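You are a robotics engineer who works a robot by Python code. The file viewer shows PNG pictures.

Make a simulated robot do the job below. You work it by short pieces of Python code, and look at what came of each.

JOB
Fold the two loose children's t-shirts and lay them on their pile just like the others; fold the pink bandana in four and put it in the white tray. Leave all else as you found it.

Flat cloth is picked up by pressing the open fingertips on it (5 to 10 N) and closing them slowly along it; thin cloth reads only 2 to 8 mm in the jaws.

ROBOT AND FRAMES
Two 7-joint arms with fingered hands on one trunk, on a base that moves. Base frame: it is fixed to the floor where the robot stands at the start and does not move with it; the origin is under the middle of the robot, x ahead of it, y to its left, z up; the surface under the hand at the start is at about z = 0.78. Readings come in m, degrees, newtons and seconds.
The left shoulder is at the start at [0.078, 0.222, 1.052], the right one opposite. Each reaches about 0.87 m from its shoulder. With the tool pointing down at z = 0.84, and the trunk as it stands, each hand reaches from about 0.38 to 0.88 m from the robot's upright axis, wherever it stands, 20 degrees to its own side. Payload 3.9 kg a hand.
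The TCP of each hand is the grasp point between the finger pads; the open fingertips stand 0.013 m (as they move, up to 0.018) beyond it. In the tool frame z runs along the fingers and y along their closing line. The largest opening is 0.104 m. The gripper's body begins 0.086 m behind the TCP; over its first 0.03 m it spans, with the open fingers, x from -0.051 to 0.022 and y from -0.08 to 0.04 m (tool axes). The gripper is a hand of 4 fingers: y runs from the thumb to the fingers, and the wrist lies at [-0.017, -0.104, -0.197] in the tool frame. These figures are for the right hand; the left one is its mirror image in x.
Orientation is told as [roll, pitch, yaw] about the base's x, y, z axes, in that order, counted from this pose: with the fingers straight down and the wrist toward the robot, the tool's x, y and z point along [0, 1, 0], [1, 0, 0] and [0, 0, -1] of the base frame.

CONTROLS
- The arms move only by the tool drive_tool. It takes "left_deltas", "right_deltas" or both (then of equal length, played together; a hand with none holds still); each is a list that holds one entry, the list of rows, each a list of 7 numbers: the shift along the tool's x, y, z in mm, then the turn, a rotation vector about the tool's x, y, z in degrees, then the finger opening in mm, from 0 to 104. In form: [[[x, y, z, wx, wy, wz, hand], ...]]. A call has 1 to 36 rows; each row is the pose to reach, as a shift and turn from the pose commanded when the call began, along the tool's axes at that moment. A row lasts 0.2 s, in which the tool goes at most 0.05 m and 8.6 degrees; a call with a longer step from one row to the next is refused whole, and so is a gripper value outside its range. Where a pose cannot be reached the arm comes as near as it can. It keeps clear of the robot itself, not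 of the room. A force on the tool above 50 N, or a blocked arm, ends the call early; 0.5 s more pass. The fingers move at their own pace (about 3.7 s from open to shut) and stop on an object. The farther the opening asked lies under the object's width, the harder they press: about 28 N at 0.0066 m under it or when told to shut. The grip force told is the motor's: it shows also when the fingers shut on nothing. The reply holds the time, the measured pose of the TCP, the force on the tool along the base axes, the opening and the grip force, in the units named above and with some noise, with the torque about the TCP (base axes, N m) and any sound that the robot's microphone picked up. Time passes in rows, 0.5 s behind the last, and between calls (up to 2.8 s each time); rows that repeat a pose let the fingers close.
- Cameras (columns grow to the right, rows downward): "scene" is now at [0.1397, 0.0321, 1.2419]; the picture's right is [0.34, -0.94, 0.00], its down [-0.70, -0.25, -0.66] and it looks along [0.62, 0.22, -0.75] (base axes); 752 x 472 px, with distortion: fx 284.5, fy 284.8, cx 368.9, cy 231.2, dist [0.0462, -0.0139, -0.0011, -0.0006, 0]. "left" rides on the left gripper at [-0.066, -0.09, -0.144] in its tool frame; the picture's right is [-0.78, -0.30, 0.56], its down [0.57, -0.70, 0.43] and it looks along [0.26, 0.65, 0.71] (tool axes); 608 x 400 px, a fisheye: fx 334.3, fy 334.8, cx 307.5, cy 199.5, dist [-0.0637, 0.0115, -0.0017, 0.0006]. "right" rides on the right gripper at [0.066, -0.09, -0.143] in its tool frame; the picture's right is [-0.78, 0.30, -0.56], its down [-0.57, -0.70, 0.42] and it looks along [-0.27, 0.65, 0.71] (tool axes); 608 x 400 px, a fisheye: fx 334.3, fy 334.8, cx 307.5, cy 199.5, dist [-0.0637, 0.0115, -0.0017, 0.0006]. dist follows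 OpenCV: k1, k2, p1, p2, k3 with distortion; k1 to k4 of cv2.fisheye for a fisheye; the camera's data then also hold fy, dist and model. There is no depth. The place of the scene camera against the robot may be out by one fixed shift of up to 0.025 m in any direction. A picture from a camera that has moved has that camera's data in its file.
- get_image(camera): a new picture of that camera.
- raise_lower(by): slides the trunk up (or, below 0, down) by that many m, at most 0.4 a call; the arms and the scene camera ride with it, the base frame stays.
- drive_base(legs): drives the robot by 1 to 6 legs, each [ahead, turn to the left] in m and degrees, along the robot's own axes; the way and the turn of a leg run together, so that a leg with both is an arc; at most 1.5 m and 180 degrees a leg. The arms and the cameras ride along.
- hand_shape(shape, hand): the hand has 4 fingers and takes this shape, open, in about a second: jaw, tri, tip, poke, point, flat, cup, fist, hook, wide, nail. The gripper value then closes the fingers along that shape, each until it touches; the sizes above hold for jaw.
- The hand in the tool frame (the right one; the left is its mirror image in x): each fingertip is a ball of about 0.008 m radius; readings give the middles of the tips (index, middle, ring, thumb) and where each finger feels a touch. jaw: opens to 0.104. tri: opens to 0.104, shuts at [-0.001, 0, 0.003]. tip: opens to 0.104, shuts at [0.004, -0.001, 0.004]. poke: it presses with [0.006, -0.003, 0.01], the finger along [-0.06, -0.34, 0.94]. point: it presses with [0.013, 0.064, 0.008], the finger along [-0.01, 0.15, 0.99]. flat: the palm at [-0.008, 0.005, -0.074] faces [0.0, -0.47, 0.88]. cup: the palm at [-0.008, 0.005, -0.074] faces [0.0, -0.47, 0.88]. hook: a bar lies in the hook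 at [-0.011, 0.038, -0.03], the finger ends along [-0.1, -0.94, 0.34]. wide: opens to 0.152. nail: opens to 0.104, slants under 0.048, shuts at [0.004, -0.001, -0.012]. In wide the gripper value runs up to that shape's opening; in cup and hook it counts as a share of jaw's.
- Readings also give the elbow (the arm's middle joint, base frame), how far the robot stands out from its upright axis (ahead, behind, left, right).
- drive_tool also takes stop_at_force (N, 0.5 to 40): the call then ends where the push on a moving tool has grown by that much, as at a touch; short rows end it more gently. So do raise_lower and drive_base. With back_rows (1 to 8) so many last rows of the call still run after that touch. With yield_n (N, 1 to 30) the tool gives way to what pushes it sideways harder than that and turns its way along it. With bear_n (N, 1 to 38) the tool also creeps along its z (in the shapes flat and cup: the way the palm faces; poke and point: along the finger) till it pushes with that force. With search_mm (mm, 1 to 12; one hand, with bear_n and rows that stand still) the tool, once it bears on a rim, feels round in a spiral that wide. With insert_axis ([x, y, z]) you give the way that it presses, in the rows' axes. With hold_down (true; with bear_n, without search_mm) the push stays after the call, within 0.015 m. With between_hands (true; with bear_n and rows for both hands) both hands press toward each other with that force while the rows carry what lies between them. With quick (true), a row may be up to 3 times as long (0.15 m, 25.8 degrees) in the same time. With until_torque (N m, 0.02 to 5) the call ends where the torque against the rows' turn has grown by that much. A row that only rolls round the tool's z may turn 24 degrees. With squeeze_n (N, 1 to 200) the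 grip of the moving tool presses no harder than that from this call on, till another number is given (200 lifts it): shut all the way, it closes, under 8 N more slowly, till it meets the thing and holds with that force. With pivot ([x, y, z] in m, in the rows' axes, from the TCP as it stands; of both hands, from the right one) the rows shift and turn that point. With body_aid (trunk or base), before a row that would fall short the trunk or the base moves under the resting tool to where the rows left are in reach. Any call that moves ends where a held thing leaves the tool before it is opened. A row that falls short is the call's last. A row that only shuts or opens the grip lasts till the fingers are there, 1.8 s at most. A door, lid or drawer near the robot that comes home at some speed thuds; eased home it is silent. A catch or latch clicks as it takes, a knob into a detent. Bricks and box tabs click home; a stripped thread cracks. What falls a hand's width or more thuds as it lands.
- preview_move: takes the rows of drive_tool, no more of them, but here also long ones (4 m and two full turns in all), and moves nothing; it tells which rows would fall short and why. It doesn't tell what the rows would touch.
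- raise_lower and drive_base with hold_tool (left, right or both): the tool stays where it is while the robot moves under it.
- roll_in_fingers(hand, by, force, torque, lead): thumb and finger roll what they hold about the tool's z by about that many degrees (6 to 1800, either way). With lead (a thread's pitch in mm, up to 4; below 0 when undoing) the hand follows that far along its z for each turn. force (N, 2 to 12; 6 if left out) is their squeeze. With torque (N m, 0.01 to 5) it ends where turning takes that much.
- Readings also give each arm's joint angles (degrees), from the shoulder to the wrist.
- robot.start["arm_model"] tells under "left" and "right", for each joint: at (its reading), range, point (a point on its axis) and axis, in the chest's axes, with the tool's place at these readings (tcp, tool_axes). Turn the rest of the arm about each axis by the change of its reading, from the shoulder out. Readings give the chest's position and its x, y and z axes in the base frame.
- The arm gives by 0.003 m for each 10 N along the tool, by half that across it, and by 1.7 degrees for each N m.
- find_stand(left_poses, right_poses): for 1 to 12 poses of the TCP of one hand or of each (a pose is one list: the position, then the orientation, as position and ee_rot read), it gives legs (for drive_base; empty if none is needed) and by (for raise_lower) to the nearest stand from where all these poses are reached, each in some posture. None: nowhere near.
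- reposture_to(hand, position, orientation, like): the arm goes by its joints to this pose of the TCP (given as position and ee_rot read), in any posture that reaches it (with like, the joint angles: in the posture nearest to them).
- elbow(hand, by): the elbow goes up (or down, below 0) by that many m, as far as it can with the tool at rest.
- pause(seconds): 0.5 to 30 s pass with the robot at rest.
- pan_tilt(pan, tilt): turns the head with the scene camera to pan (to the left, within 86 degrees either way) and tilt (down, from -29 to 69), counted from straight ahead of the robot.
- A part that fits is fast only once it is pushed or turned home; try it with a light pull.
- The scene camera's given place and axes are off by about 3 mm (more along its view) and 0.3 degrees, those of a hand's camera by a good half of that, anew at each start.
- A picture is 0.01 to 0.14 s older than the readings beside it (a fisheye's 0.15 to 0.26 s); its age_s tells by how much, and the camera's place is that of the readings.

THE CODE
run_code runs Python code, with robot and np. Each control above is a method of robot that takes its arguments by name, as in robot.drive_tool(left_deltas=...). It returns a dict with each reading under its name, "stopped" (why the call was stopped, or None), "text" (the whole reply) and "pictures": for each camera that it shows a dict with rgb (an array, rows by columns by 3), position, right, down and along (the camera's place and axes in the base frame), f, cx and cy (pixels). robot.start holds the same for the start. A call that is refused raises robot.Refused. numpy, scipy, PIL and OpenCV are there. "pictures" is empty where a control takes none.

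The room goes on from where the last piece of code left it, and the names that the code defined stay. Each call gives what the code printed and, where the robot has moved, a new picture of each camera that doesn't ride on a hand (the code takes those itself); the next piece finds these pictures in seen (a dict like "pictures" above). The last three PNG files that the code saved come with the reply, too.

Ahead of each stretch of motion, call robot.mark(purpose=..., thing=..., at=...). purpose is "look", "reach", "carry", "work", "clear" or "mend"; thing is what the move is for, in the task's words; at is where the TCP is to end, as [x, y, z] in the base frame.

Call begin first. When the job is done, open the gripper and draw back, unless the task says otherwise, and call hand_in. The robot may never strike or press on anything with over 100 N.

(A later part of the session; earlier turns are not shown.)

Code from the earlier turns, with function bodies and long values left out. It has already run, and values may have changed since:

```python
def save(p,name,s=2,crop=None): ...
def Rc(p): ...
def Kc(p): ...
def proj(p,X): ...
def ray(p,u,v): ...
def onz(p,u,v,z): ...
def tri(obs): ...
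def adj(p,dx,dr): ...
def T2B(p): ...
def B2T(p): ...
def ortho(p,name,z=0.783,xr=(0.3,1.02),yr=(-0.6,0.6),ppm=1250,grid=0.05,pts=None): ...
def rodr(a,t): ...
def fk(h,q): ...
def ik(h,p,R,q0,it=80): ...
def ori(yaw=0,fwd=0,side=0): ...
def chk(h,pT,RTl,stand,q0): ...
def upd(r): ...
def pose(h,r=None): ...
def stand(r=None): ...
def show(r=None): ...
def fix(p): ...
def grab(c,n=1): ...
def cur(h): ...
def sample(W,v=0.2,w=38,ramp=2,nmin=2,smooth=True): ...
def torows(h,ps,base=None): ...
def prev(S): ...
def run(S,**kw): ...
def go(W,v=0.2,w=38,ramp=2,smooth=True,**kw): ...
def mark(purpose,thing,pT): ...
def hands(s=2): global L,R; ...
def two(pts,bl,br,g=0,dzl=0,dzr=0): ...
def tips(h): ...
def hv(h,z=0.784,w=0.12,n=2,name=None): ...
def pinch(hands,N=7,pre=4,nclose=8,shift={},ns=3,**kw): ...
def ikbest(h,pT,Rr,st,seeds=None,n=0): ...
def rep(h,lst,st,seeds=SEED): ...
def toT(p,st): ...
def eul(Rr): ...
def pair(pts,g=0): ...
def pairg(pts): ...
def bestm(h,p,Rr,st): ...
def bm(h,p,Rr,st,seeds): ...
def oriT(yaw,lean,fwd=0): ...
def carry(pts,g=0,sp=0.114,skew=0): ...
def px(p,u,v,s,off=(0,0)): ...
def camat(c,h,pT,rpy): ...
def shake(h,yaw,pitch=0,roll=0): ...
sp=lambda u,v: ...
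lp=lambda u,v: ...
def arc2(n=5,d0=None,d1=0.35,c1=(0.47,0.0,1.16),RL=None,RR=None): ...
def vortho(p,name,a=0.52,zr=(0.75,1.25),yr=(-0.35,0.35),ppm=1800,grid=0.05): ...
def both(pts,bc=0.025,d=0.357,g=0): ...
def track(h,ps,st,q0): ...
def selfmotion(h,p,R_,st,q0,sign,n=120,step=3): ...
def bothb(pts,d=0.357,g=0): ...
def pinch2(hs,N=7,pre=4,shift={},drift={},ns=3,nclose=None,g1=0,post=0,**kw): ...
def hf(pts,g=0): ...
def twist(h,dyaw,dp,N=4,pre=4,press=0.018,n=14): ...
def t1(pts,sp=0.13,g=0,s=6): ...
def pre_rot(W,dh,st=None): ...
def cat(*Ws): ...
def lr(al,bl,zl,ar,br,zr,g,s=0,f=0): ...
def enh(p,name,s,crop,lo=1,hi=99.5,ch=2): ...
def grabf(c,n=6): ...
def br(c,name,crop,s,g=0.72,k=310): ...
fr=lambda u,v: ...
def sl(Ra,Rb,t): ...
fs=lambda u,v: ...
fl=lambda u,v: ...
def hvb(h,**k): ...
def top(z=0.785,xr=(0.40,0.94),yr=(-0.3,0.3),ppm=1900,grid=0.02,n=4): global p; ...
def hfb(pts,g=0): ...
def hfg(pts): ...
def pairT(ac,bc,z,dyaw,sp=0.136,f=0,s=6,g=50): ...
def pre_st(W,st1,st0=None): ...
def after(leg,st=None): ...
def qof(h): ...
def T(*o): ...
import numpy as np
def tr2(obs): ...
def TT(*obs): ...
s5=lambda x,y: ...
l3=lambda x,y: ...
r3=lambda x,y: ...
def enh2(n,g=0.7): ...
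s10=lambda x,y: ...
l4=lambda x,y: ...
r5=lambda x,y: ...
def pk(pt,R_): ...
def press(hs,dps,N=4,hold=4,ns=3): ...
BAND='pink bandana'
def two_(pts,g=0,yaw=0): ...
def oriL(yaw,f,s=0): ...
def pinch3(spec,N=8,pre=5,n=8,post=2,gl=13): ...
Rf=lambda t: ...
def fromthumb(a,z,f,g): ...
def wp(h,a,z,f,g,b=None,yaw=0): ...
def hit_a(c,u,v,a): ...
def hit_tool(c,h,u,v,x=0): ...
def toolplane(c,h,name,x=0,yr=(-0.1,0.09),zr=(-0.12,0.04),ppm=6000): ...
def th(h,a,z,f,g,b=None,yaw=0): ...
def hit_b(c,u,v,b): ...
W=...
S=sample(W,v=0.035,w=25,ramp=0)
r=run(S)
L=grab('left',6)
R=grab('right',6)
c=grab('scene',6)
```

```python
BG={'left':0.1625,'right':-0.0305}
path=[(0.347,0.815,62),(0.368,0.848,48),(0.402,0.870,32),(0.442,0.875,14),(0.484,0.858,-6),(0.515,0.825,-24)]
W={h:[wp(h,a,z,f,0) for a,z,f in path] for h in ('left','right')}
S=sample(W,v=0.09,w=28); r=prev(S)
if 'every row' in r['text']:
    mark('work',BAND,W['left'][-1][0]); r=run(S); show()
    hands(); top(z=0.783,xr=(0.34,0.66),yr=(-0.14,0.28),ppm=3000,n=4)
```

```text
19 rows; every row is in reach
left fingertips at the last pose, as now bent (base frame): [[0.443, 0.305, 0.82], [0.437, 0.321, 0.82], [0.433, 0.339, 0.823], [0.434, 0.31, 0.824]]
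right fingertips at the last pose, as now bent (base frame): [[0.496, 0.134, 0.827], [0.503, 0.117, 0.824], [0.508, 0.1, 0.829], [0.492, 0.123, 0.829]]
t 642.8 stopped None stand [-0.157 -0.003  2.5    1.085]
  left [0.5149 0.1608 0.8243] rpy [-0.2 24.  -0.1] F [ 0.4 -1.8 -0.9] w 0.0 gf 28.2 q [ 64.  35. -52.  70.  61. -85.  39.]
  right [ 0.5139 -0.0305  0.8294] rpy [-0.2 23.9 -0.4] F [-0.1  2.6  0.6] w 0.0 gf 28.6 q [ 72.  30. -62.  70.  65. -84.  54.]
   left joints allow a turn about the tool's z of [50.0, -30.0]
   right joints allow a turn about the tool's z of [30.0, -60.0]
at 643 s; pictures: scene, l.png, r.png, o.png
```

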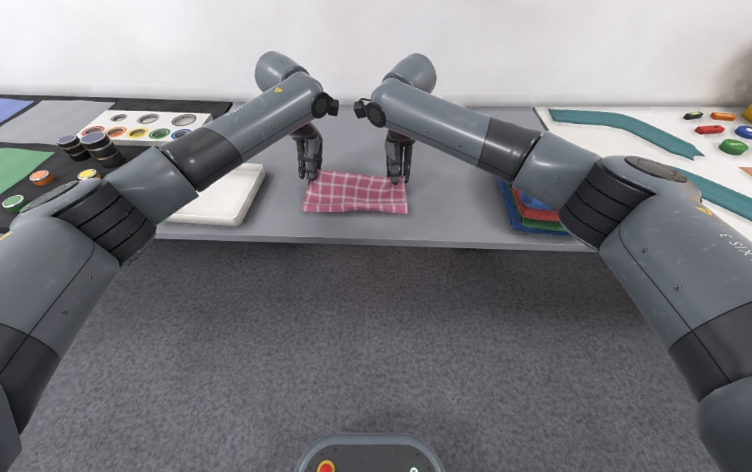

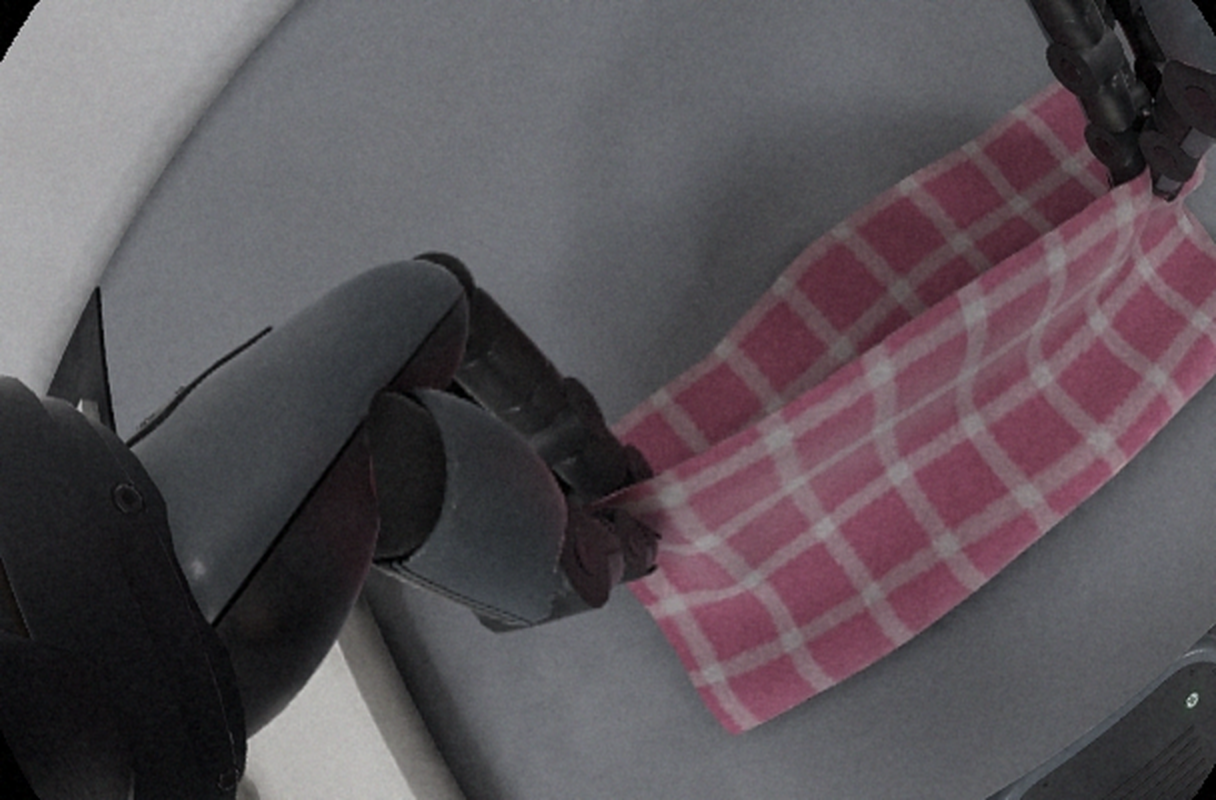

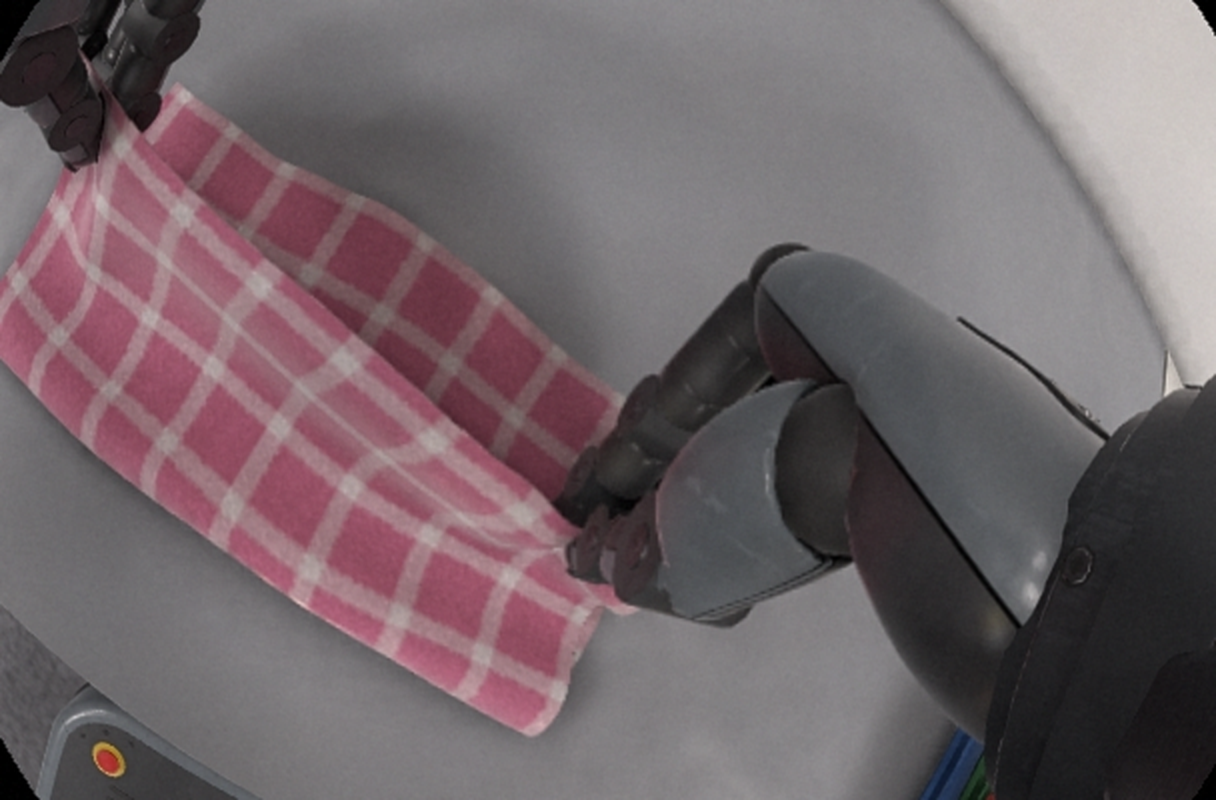

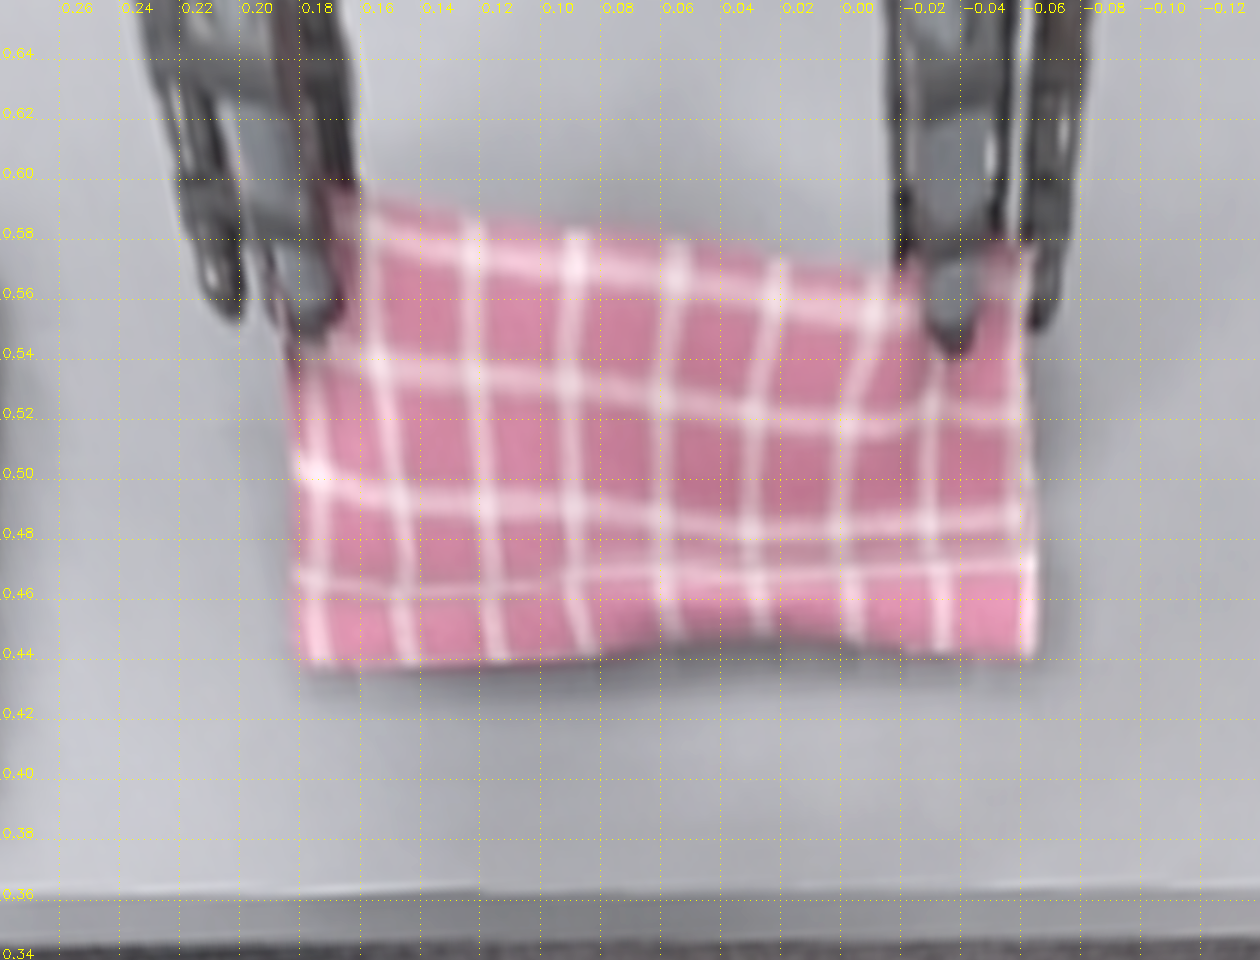

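```python
print('hem line')
Lp=[(672,497),(778,440),(878,370),(973,307),(1055,255),(1125,208)]
Rp=[(122,140),(183,213),(262,285),(345,360),(437,440),(525,513)]
for l,r_ in zip(Lp,Rp): print(TT((L,l[0]/2,l[1]/2),(R,r_[0]/2,r_[1]/2)))
print('3rd line')
Lp=[(750,583),(823,528),(898,472),(973,425),(1043,375),(1100,320),(1143,263)]
Rp=[(97,272),(153,315),(215,370),(282,427),(350,485),(428,535),(510,575)]
for l,r_ in zip(Lp,Rp): print(TT((L,l[0]/2,l[1]/2),(R,r_[0]/2,r_[1]/2)))
print('far edge')
Lp=[(660,393),(722,350),(782,283),(842,230),(907,183),(970,147),(1022,110)]
Rp=[(232,130),(285,170),(358,202),(425,240),(493,293),(555,352),(610,400)]
for l,r_ in zip(Lp,Rp): print(TT((L,l[0]/2,l[1]/2),(R,r_[0]/2,r_[1]/2)))
L=grab('left',6); R=grab('right',6); br(L,'l.png',(500,10,608,140),8,g=0.55,k=330); br(R,'r.png',(0,0,110,130),8,g=0.55,k=330)
print(tips('left'),tips('right'))
```

```text
hem line
(array([0.514, 0.136, 0.852]), [0.0028, 0.0028])
(array([0.512, 0.11 , 0.843]), [0.0022, 0.0022])
(array([0.512, 0.082, 0.837]), [0.0016, 0.0016])
(array([0.51 , 0.053, 0.836]), [0.0013, 0.0013])
(array([0.508, 0.023, 0.828]), [0.0014, 0.0014])
(array([ 0.505, -0.007,  0.826]), [0.0013, 0.0013])
3rd line
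(array([0.487, 0.144, 0.801]), [0.0024, 0.0024])
(array([0.488, 0.117, 0.799]), [0.0022, 0.0022])
(array([0.489, 0.09 , 0.794]), [0.0014, 0.0014])
(array([0.487, 0.063, 0.789]), [0.0019, 0.0019])
(array([0.485, 0.035, 0.791]), [0.0015, 0.0015])
(array([0.486, 0.006, 0.789]), [0.0012, 0.0012])
(array([ 0.489, -0.025,  0.783]), [0.0006, 0.0006])
far edge
(array([0.55 , 0.137, 0.8  ]), [0.0022, 0.0022])
(array([0.552, 0.115, 0.791]), [0.0025, 0.0025])
(array([0.559, 0.086, 0.79 ]), [0.0024, 0.0024])
(array([0.561, 0.06 , 0.791]), [0.0028, 0.0028])
(array([0.561, 0.031, 0.788]), [0.0025, 0.0025])
(array([0.559, 0.002, 0.786]), [0.0021, 0.0021])
(array([ 0.555, -0.021,  0.794]), [0.0012, 0.0012])
[array([0.5172, 0.1538, 0.8189]), array([0.5152, 0.1716, 0.8185]), array([0.5159, 0.1903, 0.8231]), array([0.5114, 0.1627, 0.8233])] [array([ 0.5135, -0.0238,  0.8254]), array([ 0.5156, -0.0408,  0.8228]), array([ 0.5135, -0.0597,  0.8301]), array([ 0.5097, -0.0337,  0.8293])]
at 643 s; pictures: l.png, r.png
```

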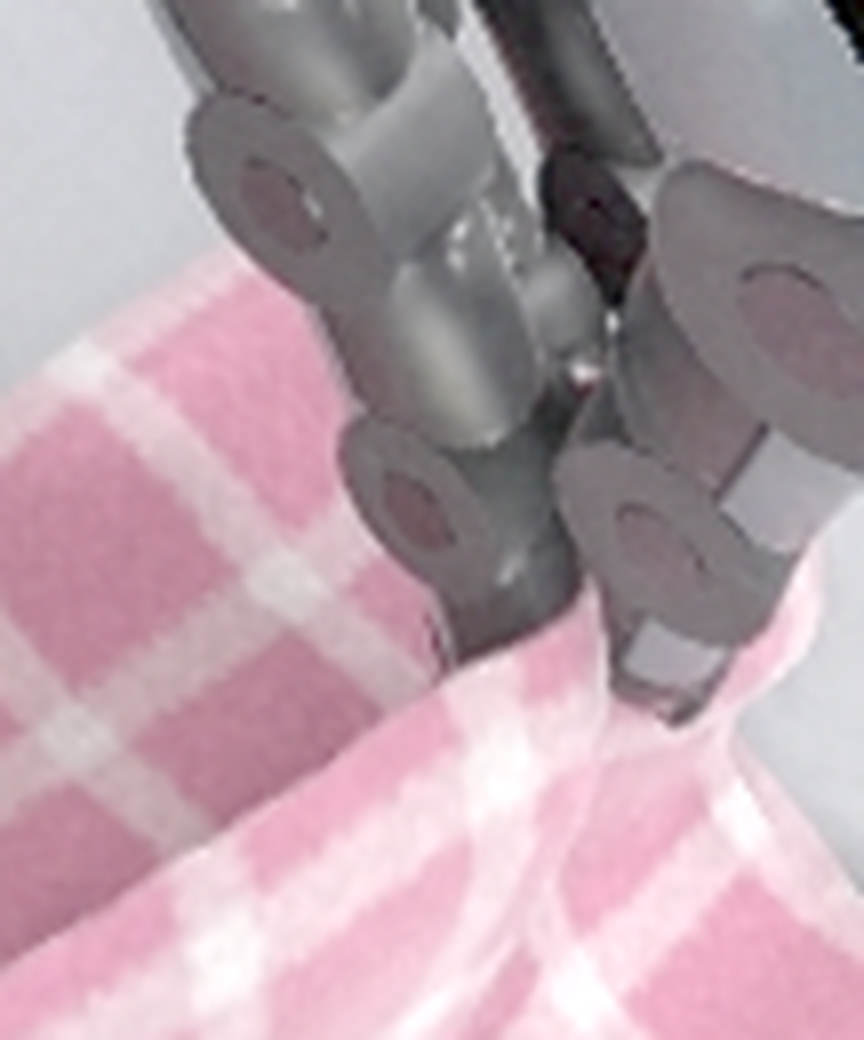

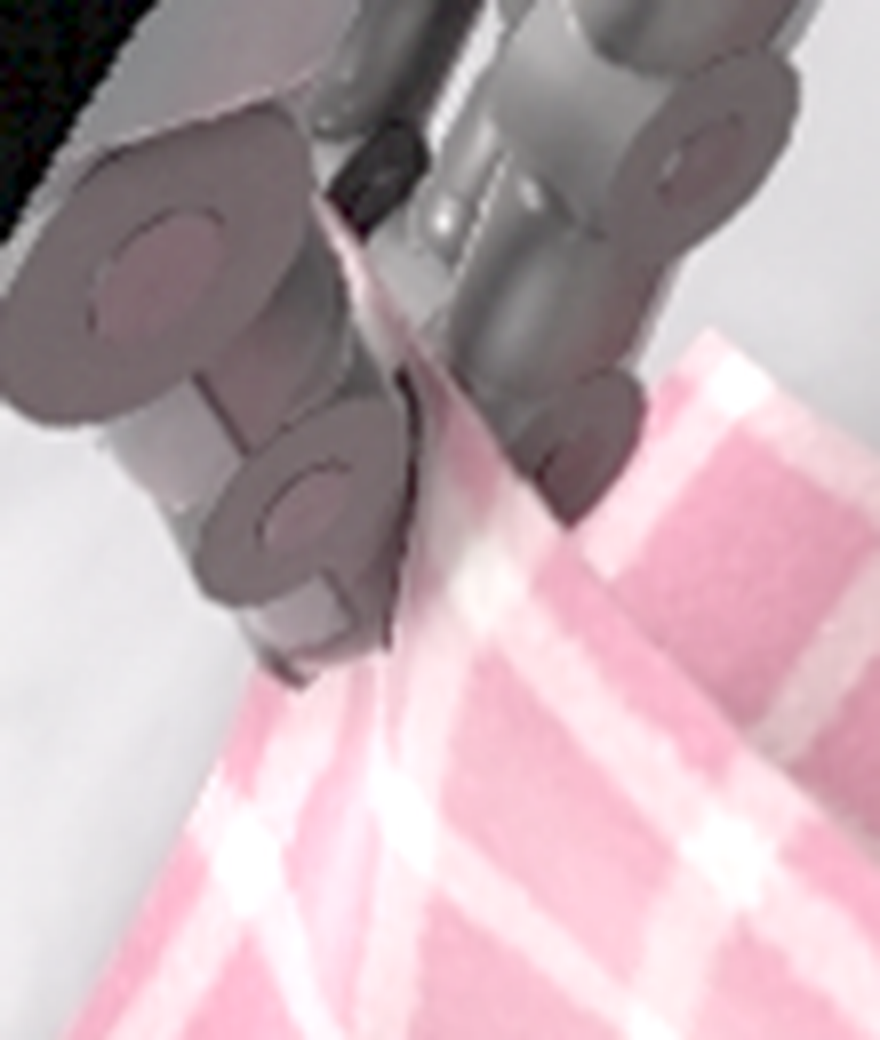

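```python
W={'left':[((0.519,0.162,0.810),oriL(0,-23),0),((0.521,0.163,0.799),oriL(0,-20),0)],
   'right':[((0.531,-0.028,0.817),oriL(0,-23),0),((0.541,-0.0265,0.804),oriL(0,-20),0)]}
S=sample(W,v=0.05,w=28); r=prev(S)
if 'every row' in r['text']:
    mark('work',BAND,W['left'][-1][0]); r=run(S); show()
    hands(); top(z=0.783,xr=(0.34,0.66),yr=(-0.14,0.28),ppm=3000,n=4)
```

```text
6 rows; every row is in reach
left fingertips at the last pose, as now bent (base frame): [[0.451, 0.309, 0.794], [0.444, 0.326, 0.793], [0.438, 0.343, 0.798], [0.442, 0.316, 0.798]]
right fingertips at the last pose, as now bent (base frame): [[0.521, 0.146, 0.8], [0.529, 0.13, 0.798], [0.533, 0.112, 0.804], [0.52, 0.135, 0.803]]
t 644.4 stopped None stand [-0.157 -0.002  2.5    1.086]
  left [0.5208 0.1644 0.7987] rpy [ 0.5 20.3  0.2] F [ 0.3 -1.4 -0.8] w 0.0 gf 27.9 q [ 62.  36. -54.  72.  58. -80.  41.]
  right [ 0.5421 -0.0271  0.804 ] rpy [ 0.1 20.  -0.1] F [-1.   2.2  0.5] w 0.0 gf 28.1 q [ 72.  26. -64.  62.  61. -77.  51.]
   left joints allow a turn about the tool's z of [60.0, -30.0]
   right joints allow a turn about the tool's z of [30.0, -50.0]
at 644 s; pictures: scene, l.png, r.png, o.png
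```

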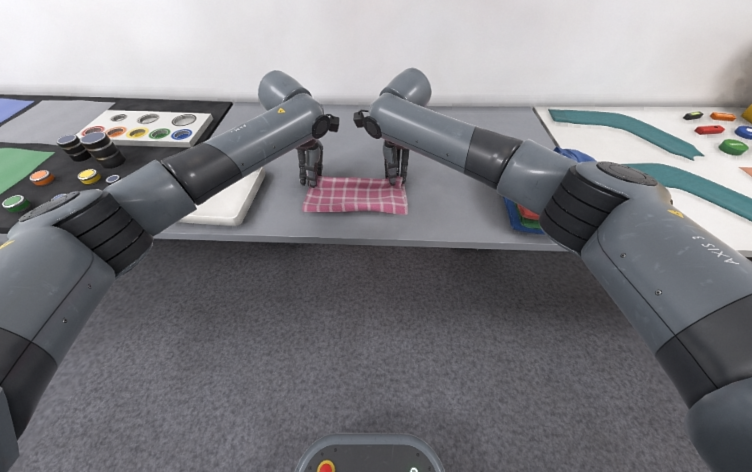

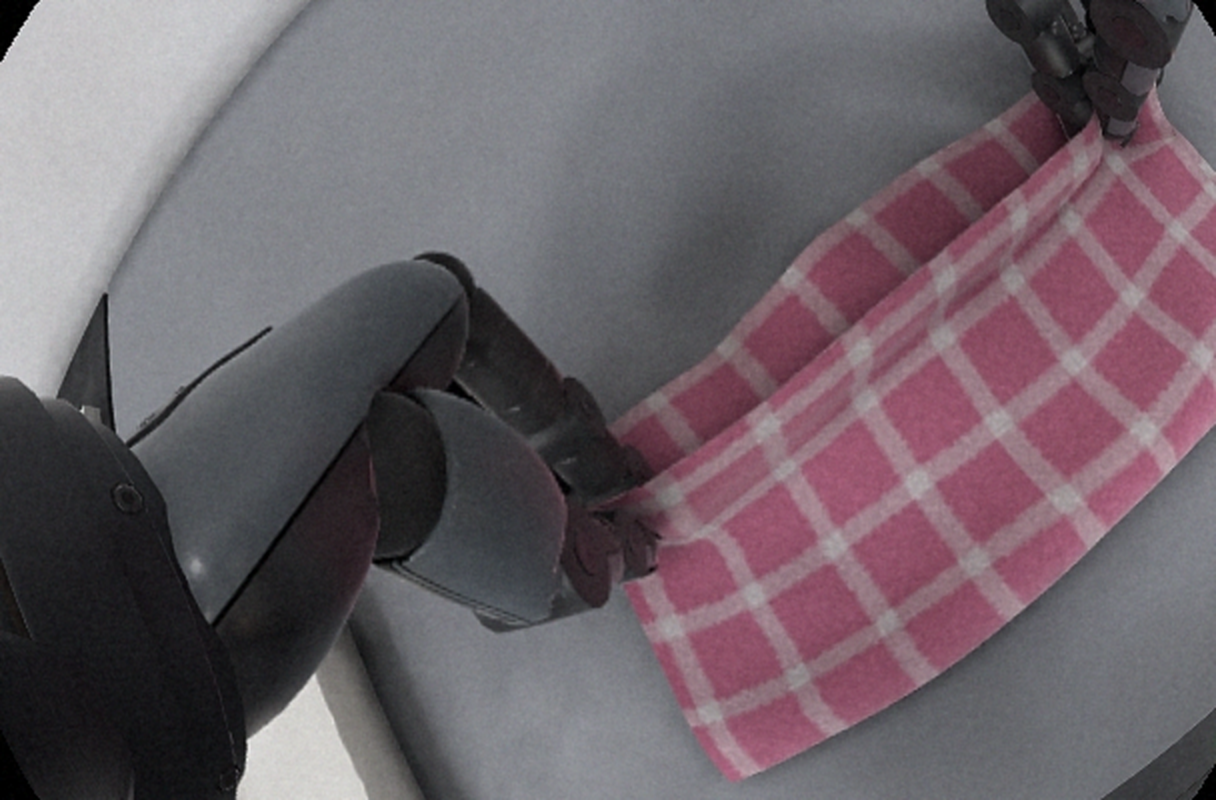

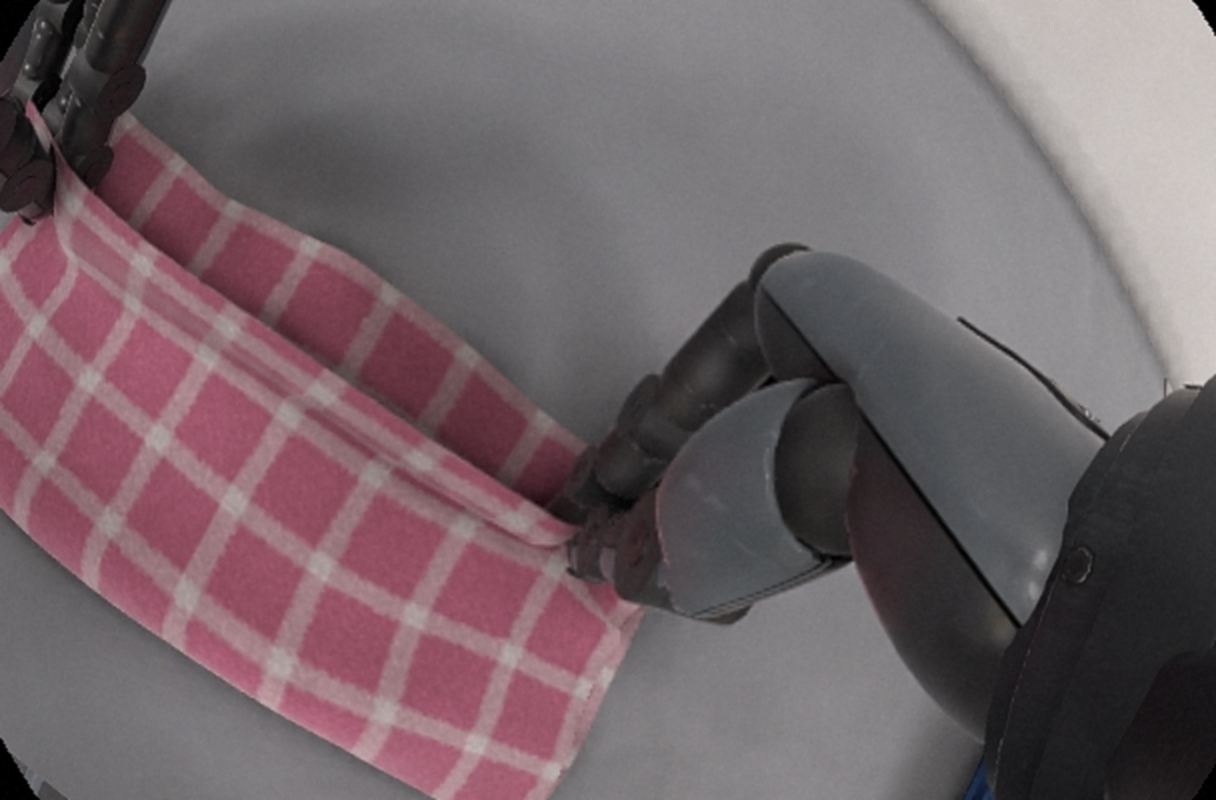

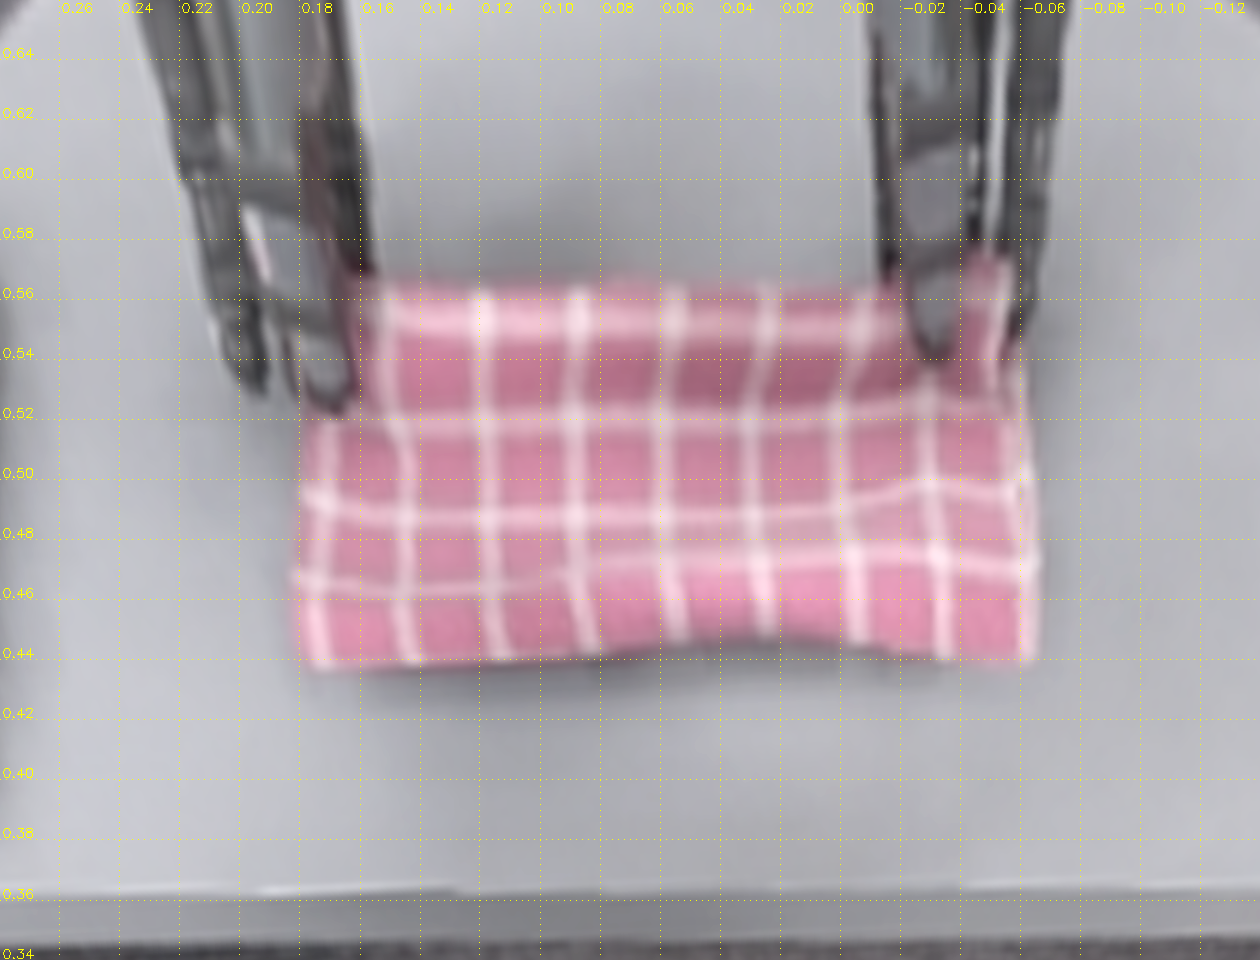

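```python
ortho(L,'lo.png',z=0.785,xr=(0.41,0.60),yr=(-0.10,0.22),ppm=3600,grid=0.02,pts=tips('left')+tips('right'))
ortho(R,'ro.png',z=0.790,xr=(0.41,0.60),yr=(-0.10,0.22),ppm=3600,grid=0.02,pts=tips('left')+tips('right'))
```

```text
at 644 s; pictures: lo.png, ro.png
```

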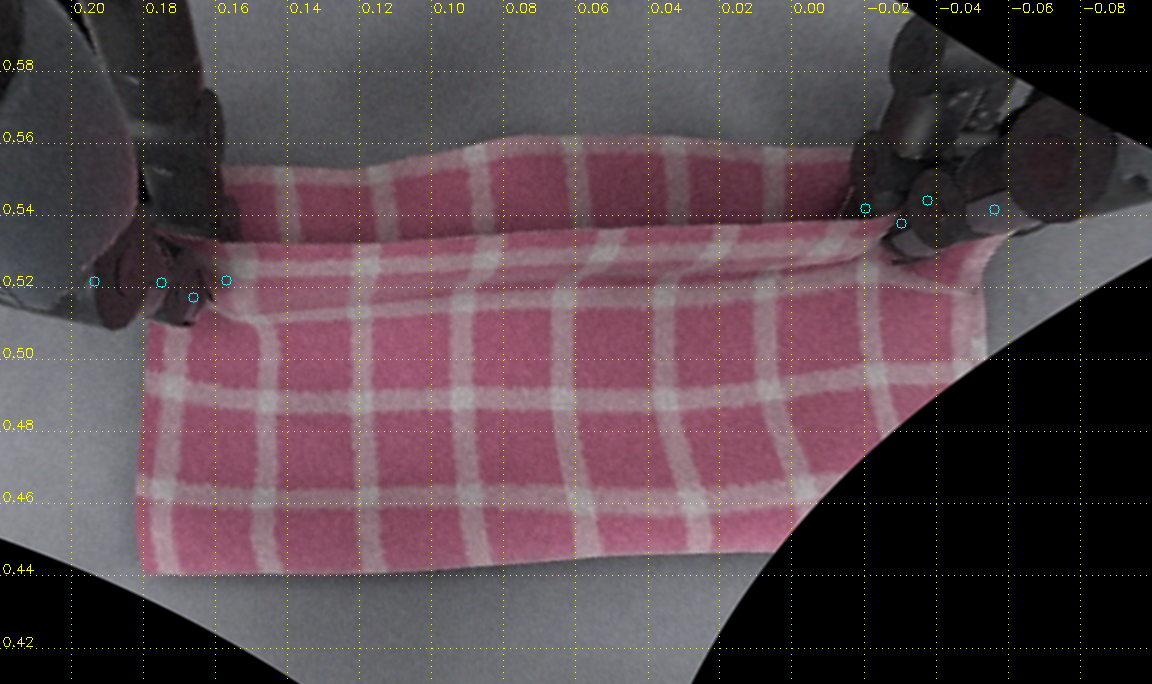

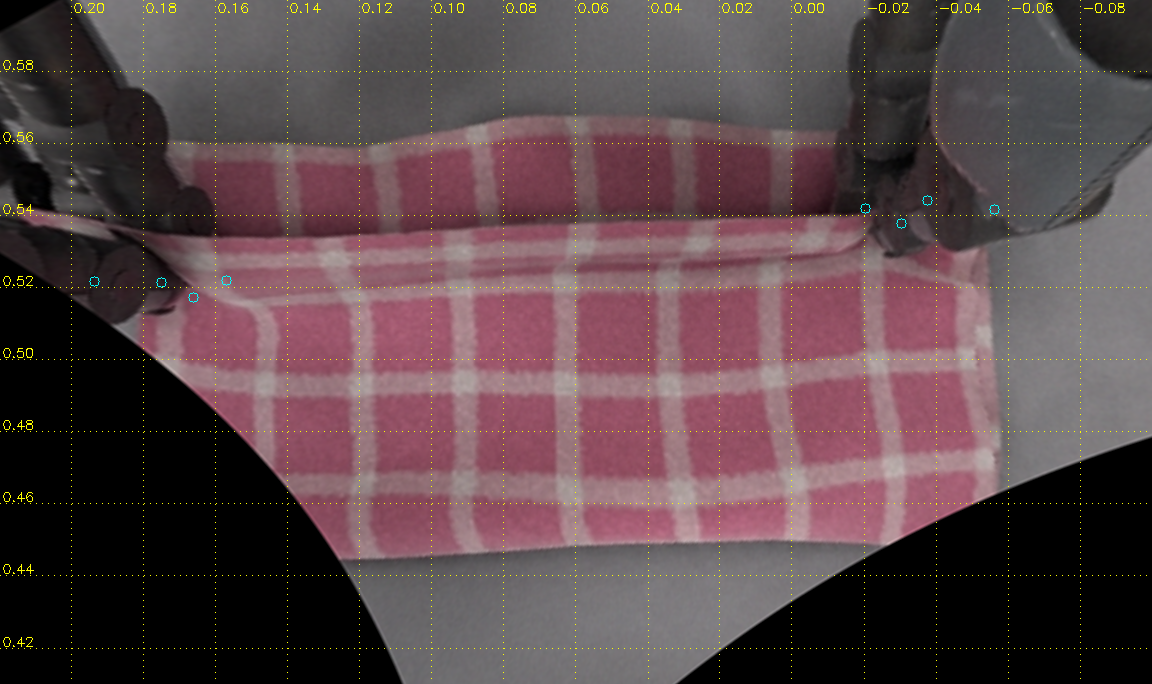

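```python
tl=tips('left')[3]; tr=tips('right')[3]; print(tl,tr)
W={'left':[th('left',0.514,0.7975,-13,12,b=0.1625),th('left',0.515,0.7965,-4,28,b=0.162),th('left',0.517,0.7965,3,46,b=0.162),th('left',0.520,0.800,5,62,b=0.162),th('left',0.522,0.835,3,74,b=0.162)],
   'right':[th('right',0.534,0.8025,-13,12,b=-0.0275),th('right',0.535,0.8015,-4,28,b=-0.028),th('right',0.536,0.8015,3,44,b=-0.028),th('right',0.538,0.806,5,56,b=-0.028),th('right',0.538,0.842,3,62,b=-0.032)]}
S=sample(W,v=0.06,w=22,ramp=1); r=prev(S)
if 'every row' in r['text']:
    mark('clear',BAND,W['left'][-1][0]); r=run(S); show()
    hands(); top(z=0.783,xr=(0.34,0.66),yr=(-0.14,0.28),ppm=3000,n=4)
```

```text
[0.5174 0.1663 0.7975] [ 0.538  -0.0303  0.8036]
14 rows; every row is in reach
left fingertips at the last pose, as now bent (base frame): [[0.496, 0.322, 0.837], [0.491, 0.339, 0.836], [0.483, 0.355, 0.84], [0.488, 0.328, 0.838]]
right fingertips at the last pose, as now bent (base frame): [[0.558, 0.153, 0.843], [0.567, 0.137, 0.841], [0.568, 0.118, 0.847], [0.556, 0.142, 0.845]]
t 647.6 stopped None stand [-0.157 -0.003  2.5    1.086]
  left [0.5676 0.1617 0.8404] rpy [-0.3 -3.  -0.1] F [ 0.4  0.5 -1.1] w 0.0752 gf 0.1 q [ 57.  41. -54.  84.  39. -65.  51.]
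  right [ 0.5772 -0.0319  0.8471] rpy [ 0.2 -2.8  0.2] F [-0.8  0.4  0. ] w 0.0614 gf 0.1 q [ 69.  36. -68.  79.  41. -66.  66.]
   left joints allow a turn about the tool's z of [80.0, -30.0]
   right joints allow a turn about the tool's z of [30.0, -80.0]
at 648 s; pictures: scene, l.png, r.png, o.png
```

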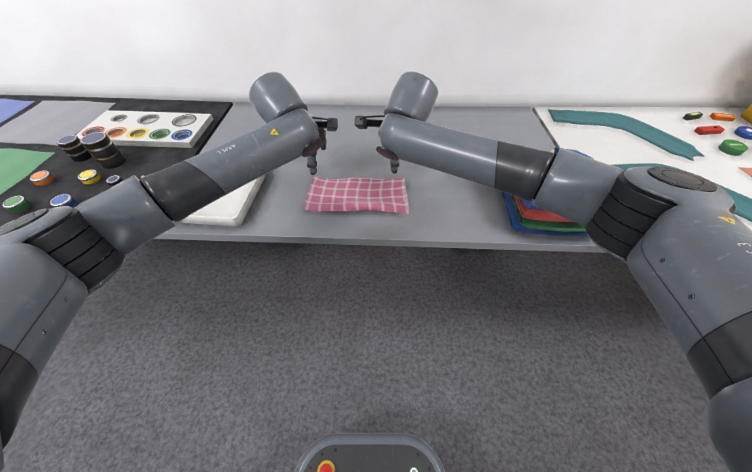

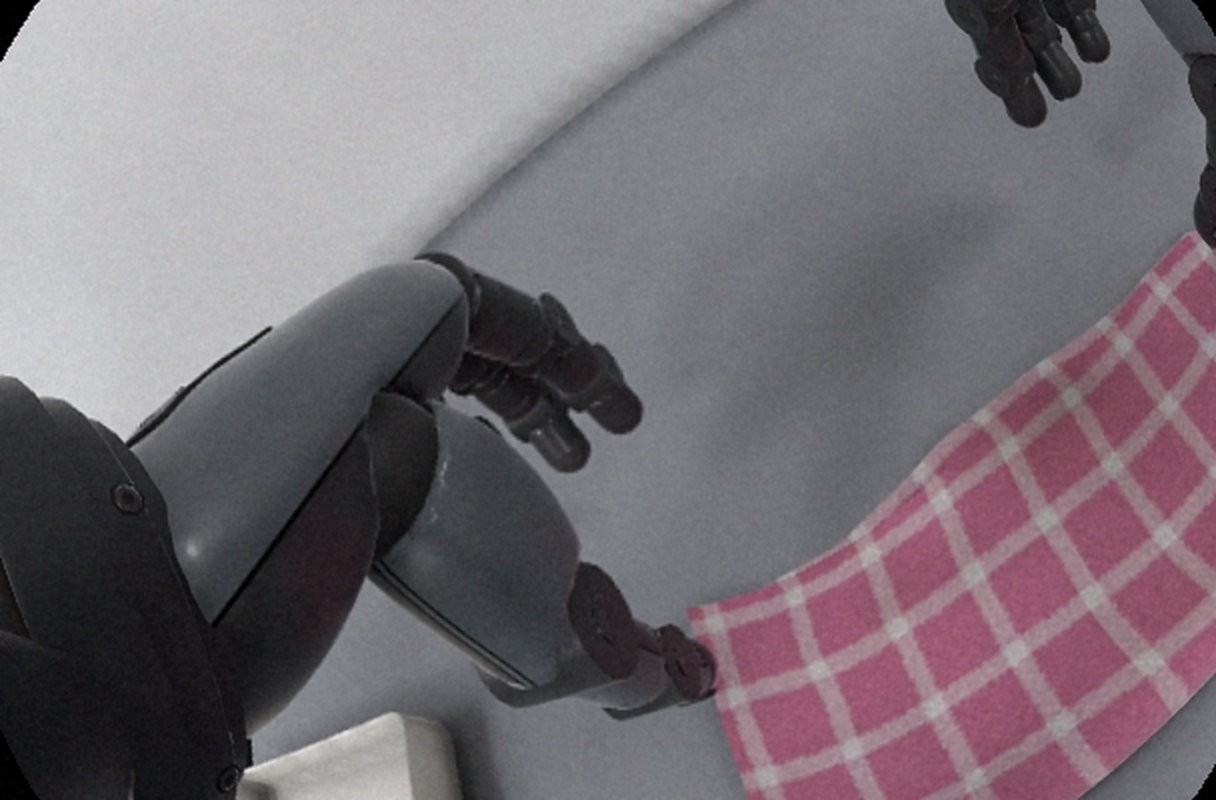

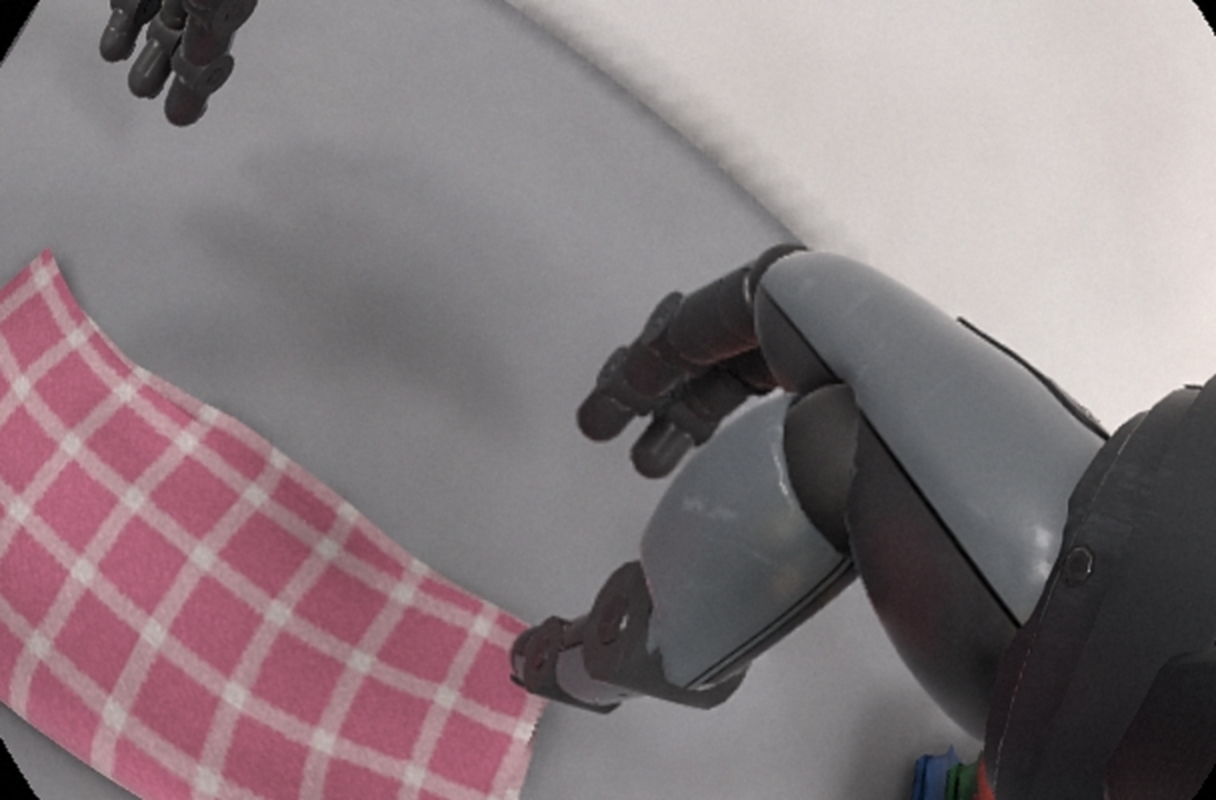

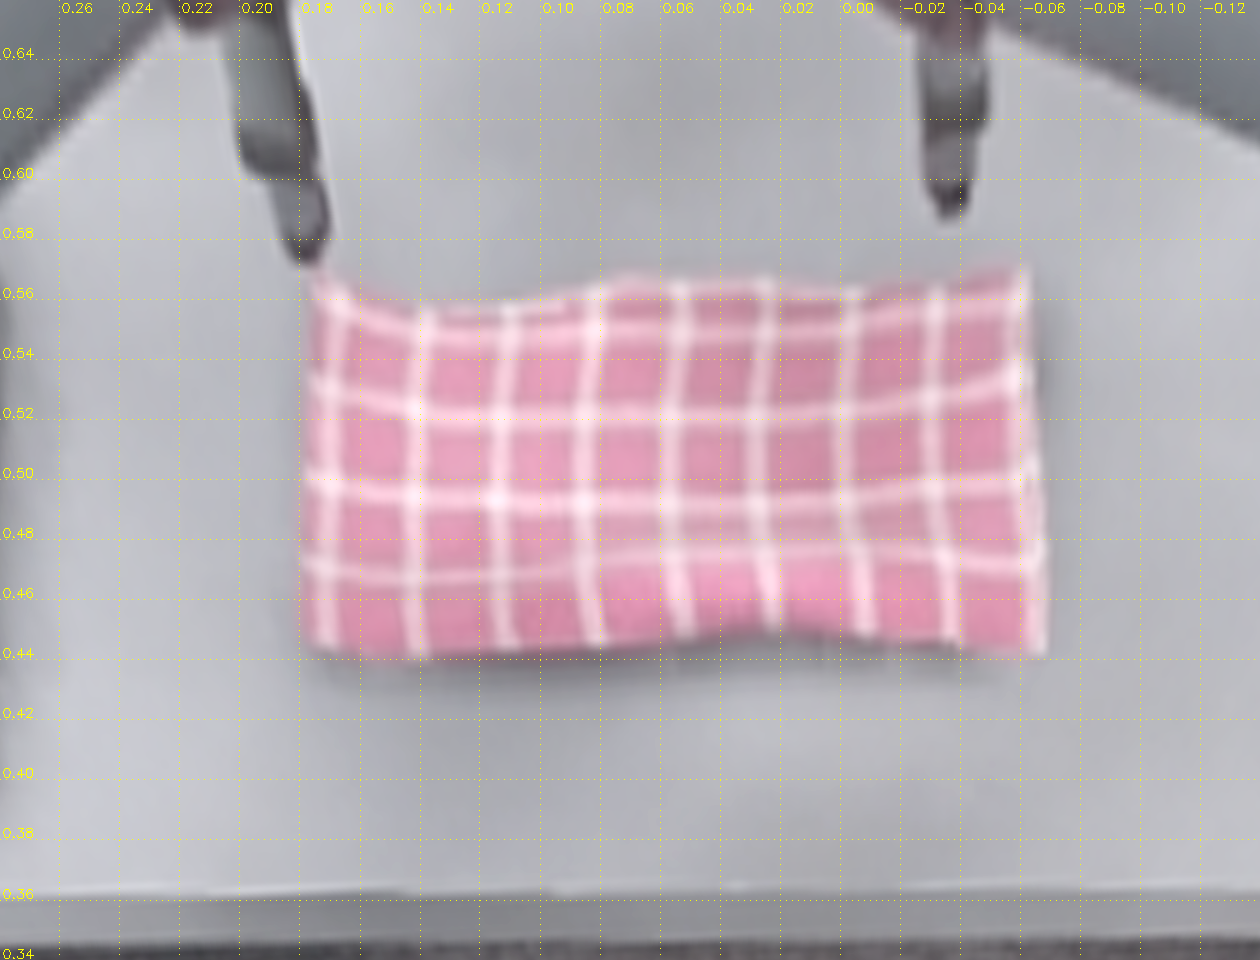

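```python
W={'left':[((0.535,0.11,0.838),oriL(-45,1),90),((0.501,0.059,0.822),oriL(-86,0),100),((0.500,0.057,0.810),oriL(-90,0),100)],
   'right':[((0.48,-0.10,0.862),oriL(6,14),62),((0.39,-0.11,0.85),oriL(13,30),66),((0.37,-0.105,0.842),oriL(15,35),68)]}
S=sample(W,v=0.15,w=36); r=prev(S)
st=stand()
for yaw,a,b in [(-90,0.5,0.057),(-60,0.5,0.055),(-30,0.49,0.05),(0,0.48,0.045),(0,0.435,0.04)]:
    print(yaw,bm('left',np.array([a,b,0.793]),oriL(yaw,0),st,[qof('left')]))
```

```text
15 rows; every row is in reach
left fingertips at the last pose, as now bent (base frame): [[0.462, 0.162, 0.806], [0.483, 0.168, 0.806], [0.504, 0.174, 0.809], [0.445, 0.251, 0.807]]
right fingertips at the last pose, as now bent (base frame): [[0.407, 0.039, 0.86], [0.418, 0.022, 0.86], [0.429, 0.002, 0.864], [0.359, -0.004, 0.817]]
-90 (44, [67, 29, -54, 59, 100, -71, -59])
-60 (60, [61, 39, -58, 82, 80, -55, -15])
-30 (51, [55, 39, -59, 93, 48, -58, 32])
0 (39, [53, 33, -61, 95, 29, -76, 67])
0 (35, [50, 36, -62, 105, 26, -80, 71])
at 648 s; pictures: scene
```

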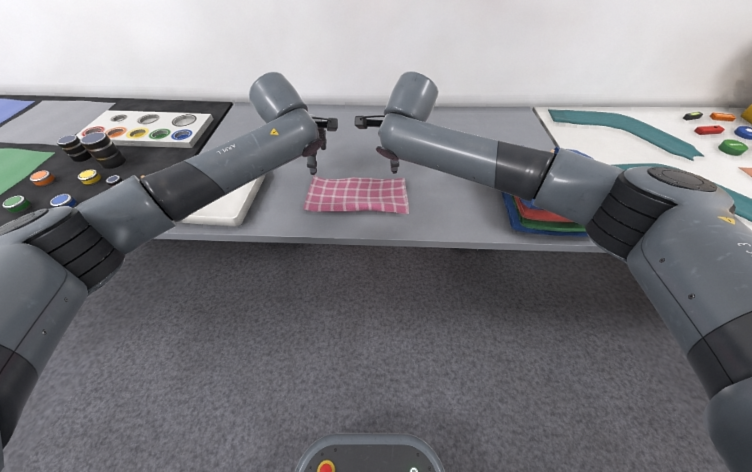

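```python
mark('reach',BAND,(0.5,0.057,0.795)); r=run(S); show()
if not r['stopped']:
    mark('work',BAND,(0.499,0.055,0.793))
    r=twist('left',30,(-0.002,-0.002),N=4,pre=6,press=0.012,n=7); show()
    hands(); top(z=0.783,xr=(0.34,0.66),yr=(-0.14,0.28),ppm=3000,n=4)
```

```text
t 651.0 stopped None stand [-0.158 -0.003  2.5    1.086]
  left [0.5002 0.0567 0.8102] rpy [  0.1  -0.1 -89.7] F [ 0.5  0.5 -1.1] w 0.1008 gf 0.0 q [ 67.  29. -50.  61.  96. -74. -57.]
  right [ 0.3697 -0.1054  0.8419] rpy [ -0.3 -35.   15.2] F [-0.4  0.1 -0.2] w 0.0691 gf 0.2 q [ 26.  73. -64. 132. -28. -52.  97.]
   left joints allow a turn about the tool's z of [20.0, -180.0]
   right joints allow a turn about the tool's z of [110.0, -340.0]
t 654.2 stopped None stand [-0.158 -0.003  2.5    1.086]
  left [0.4988 0.0537 0.7894] rpy [  0.3  -0.5 -60.1] F [ 0.2 -0.5  4.4] w 0.0992 gf 0.0 q [ 58.  37. -54.  82.  76. -57. -16.]
  right [ 0.3693 -0.1055  0.8422] rpy [ -0.2 -34.9  15.2] F [-0.5  0.1 -0.2] w 0.0691 gf 0.0 q [ 26.  73. -64. 132. -27. -52.  97.]
   left joints allow a turn about the tool's z of [50.0, -150.0]
at 654 s; pictures: scene, l.png, r.png, o.png
```

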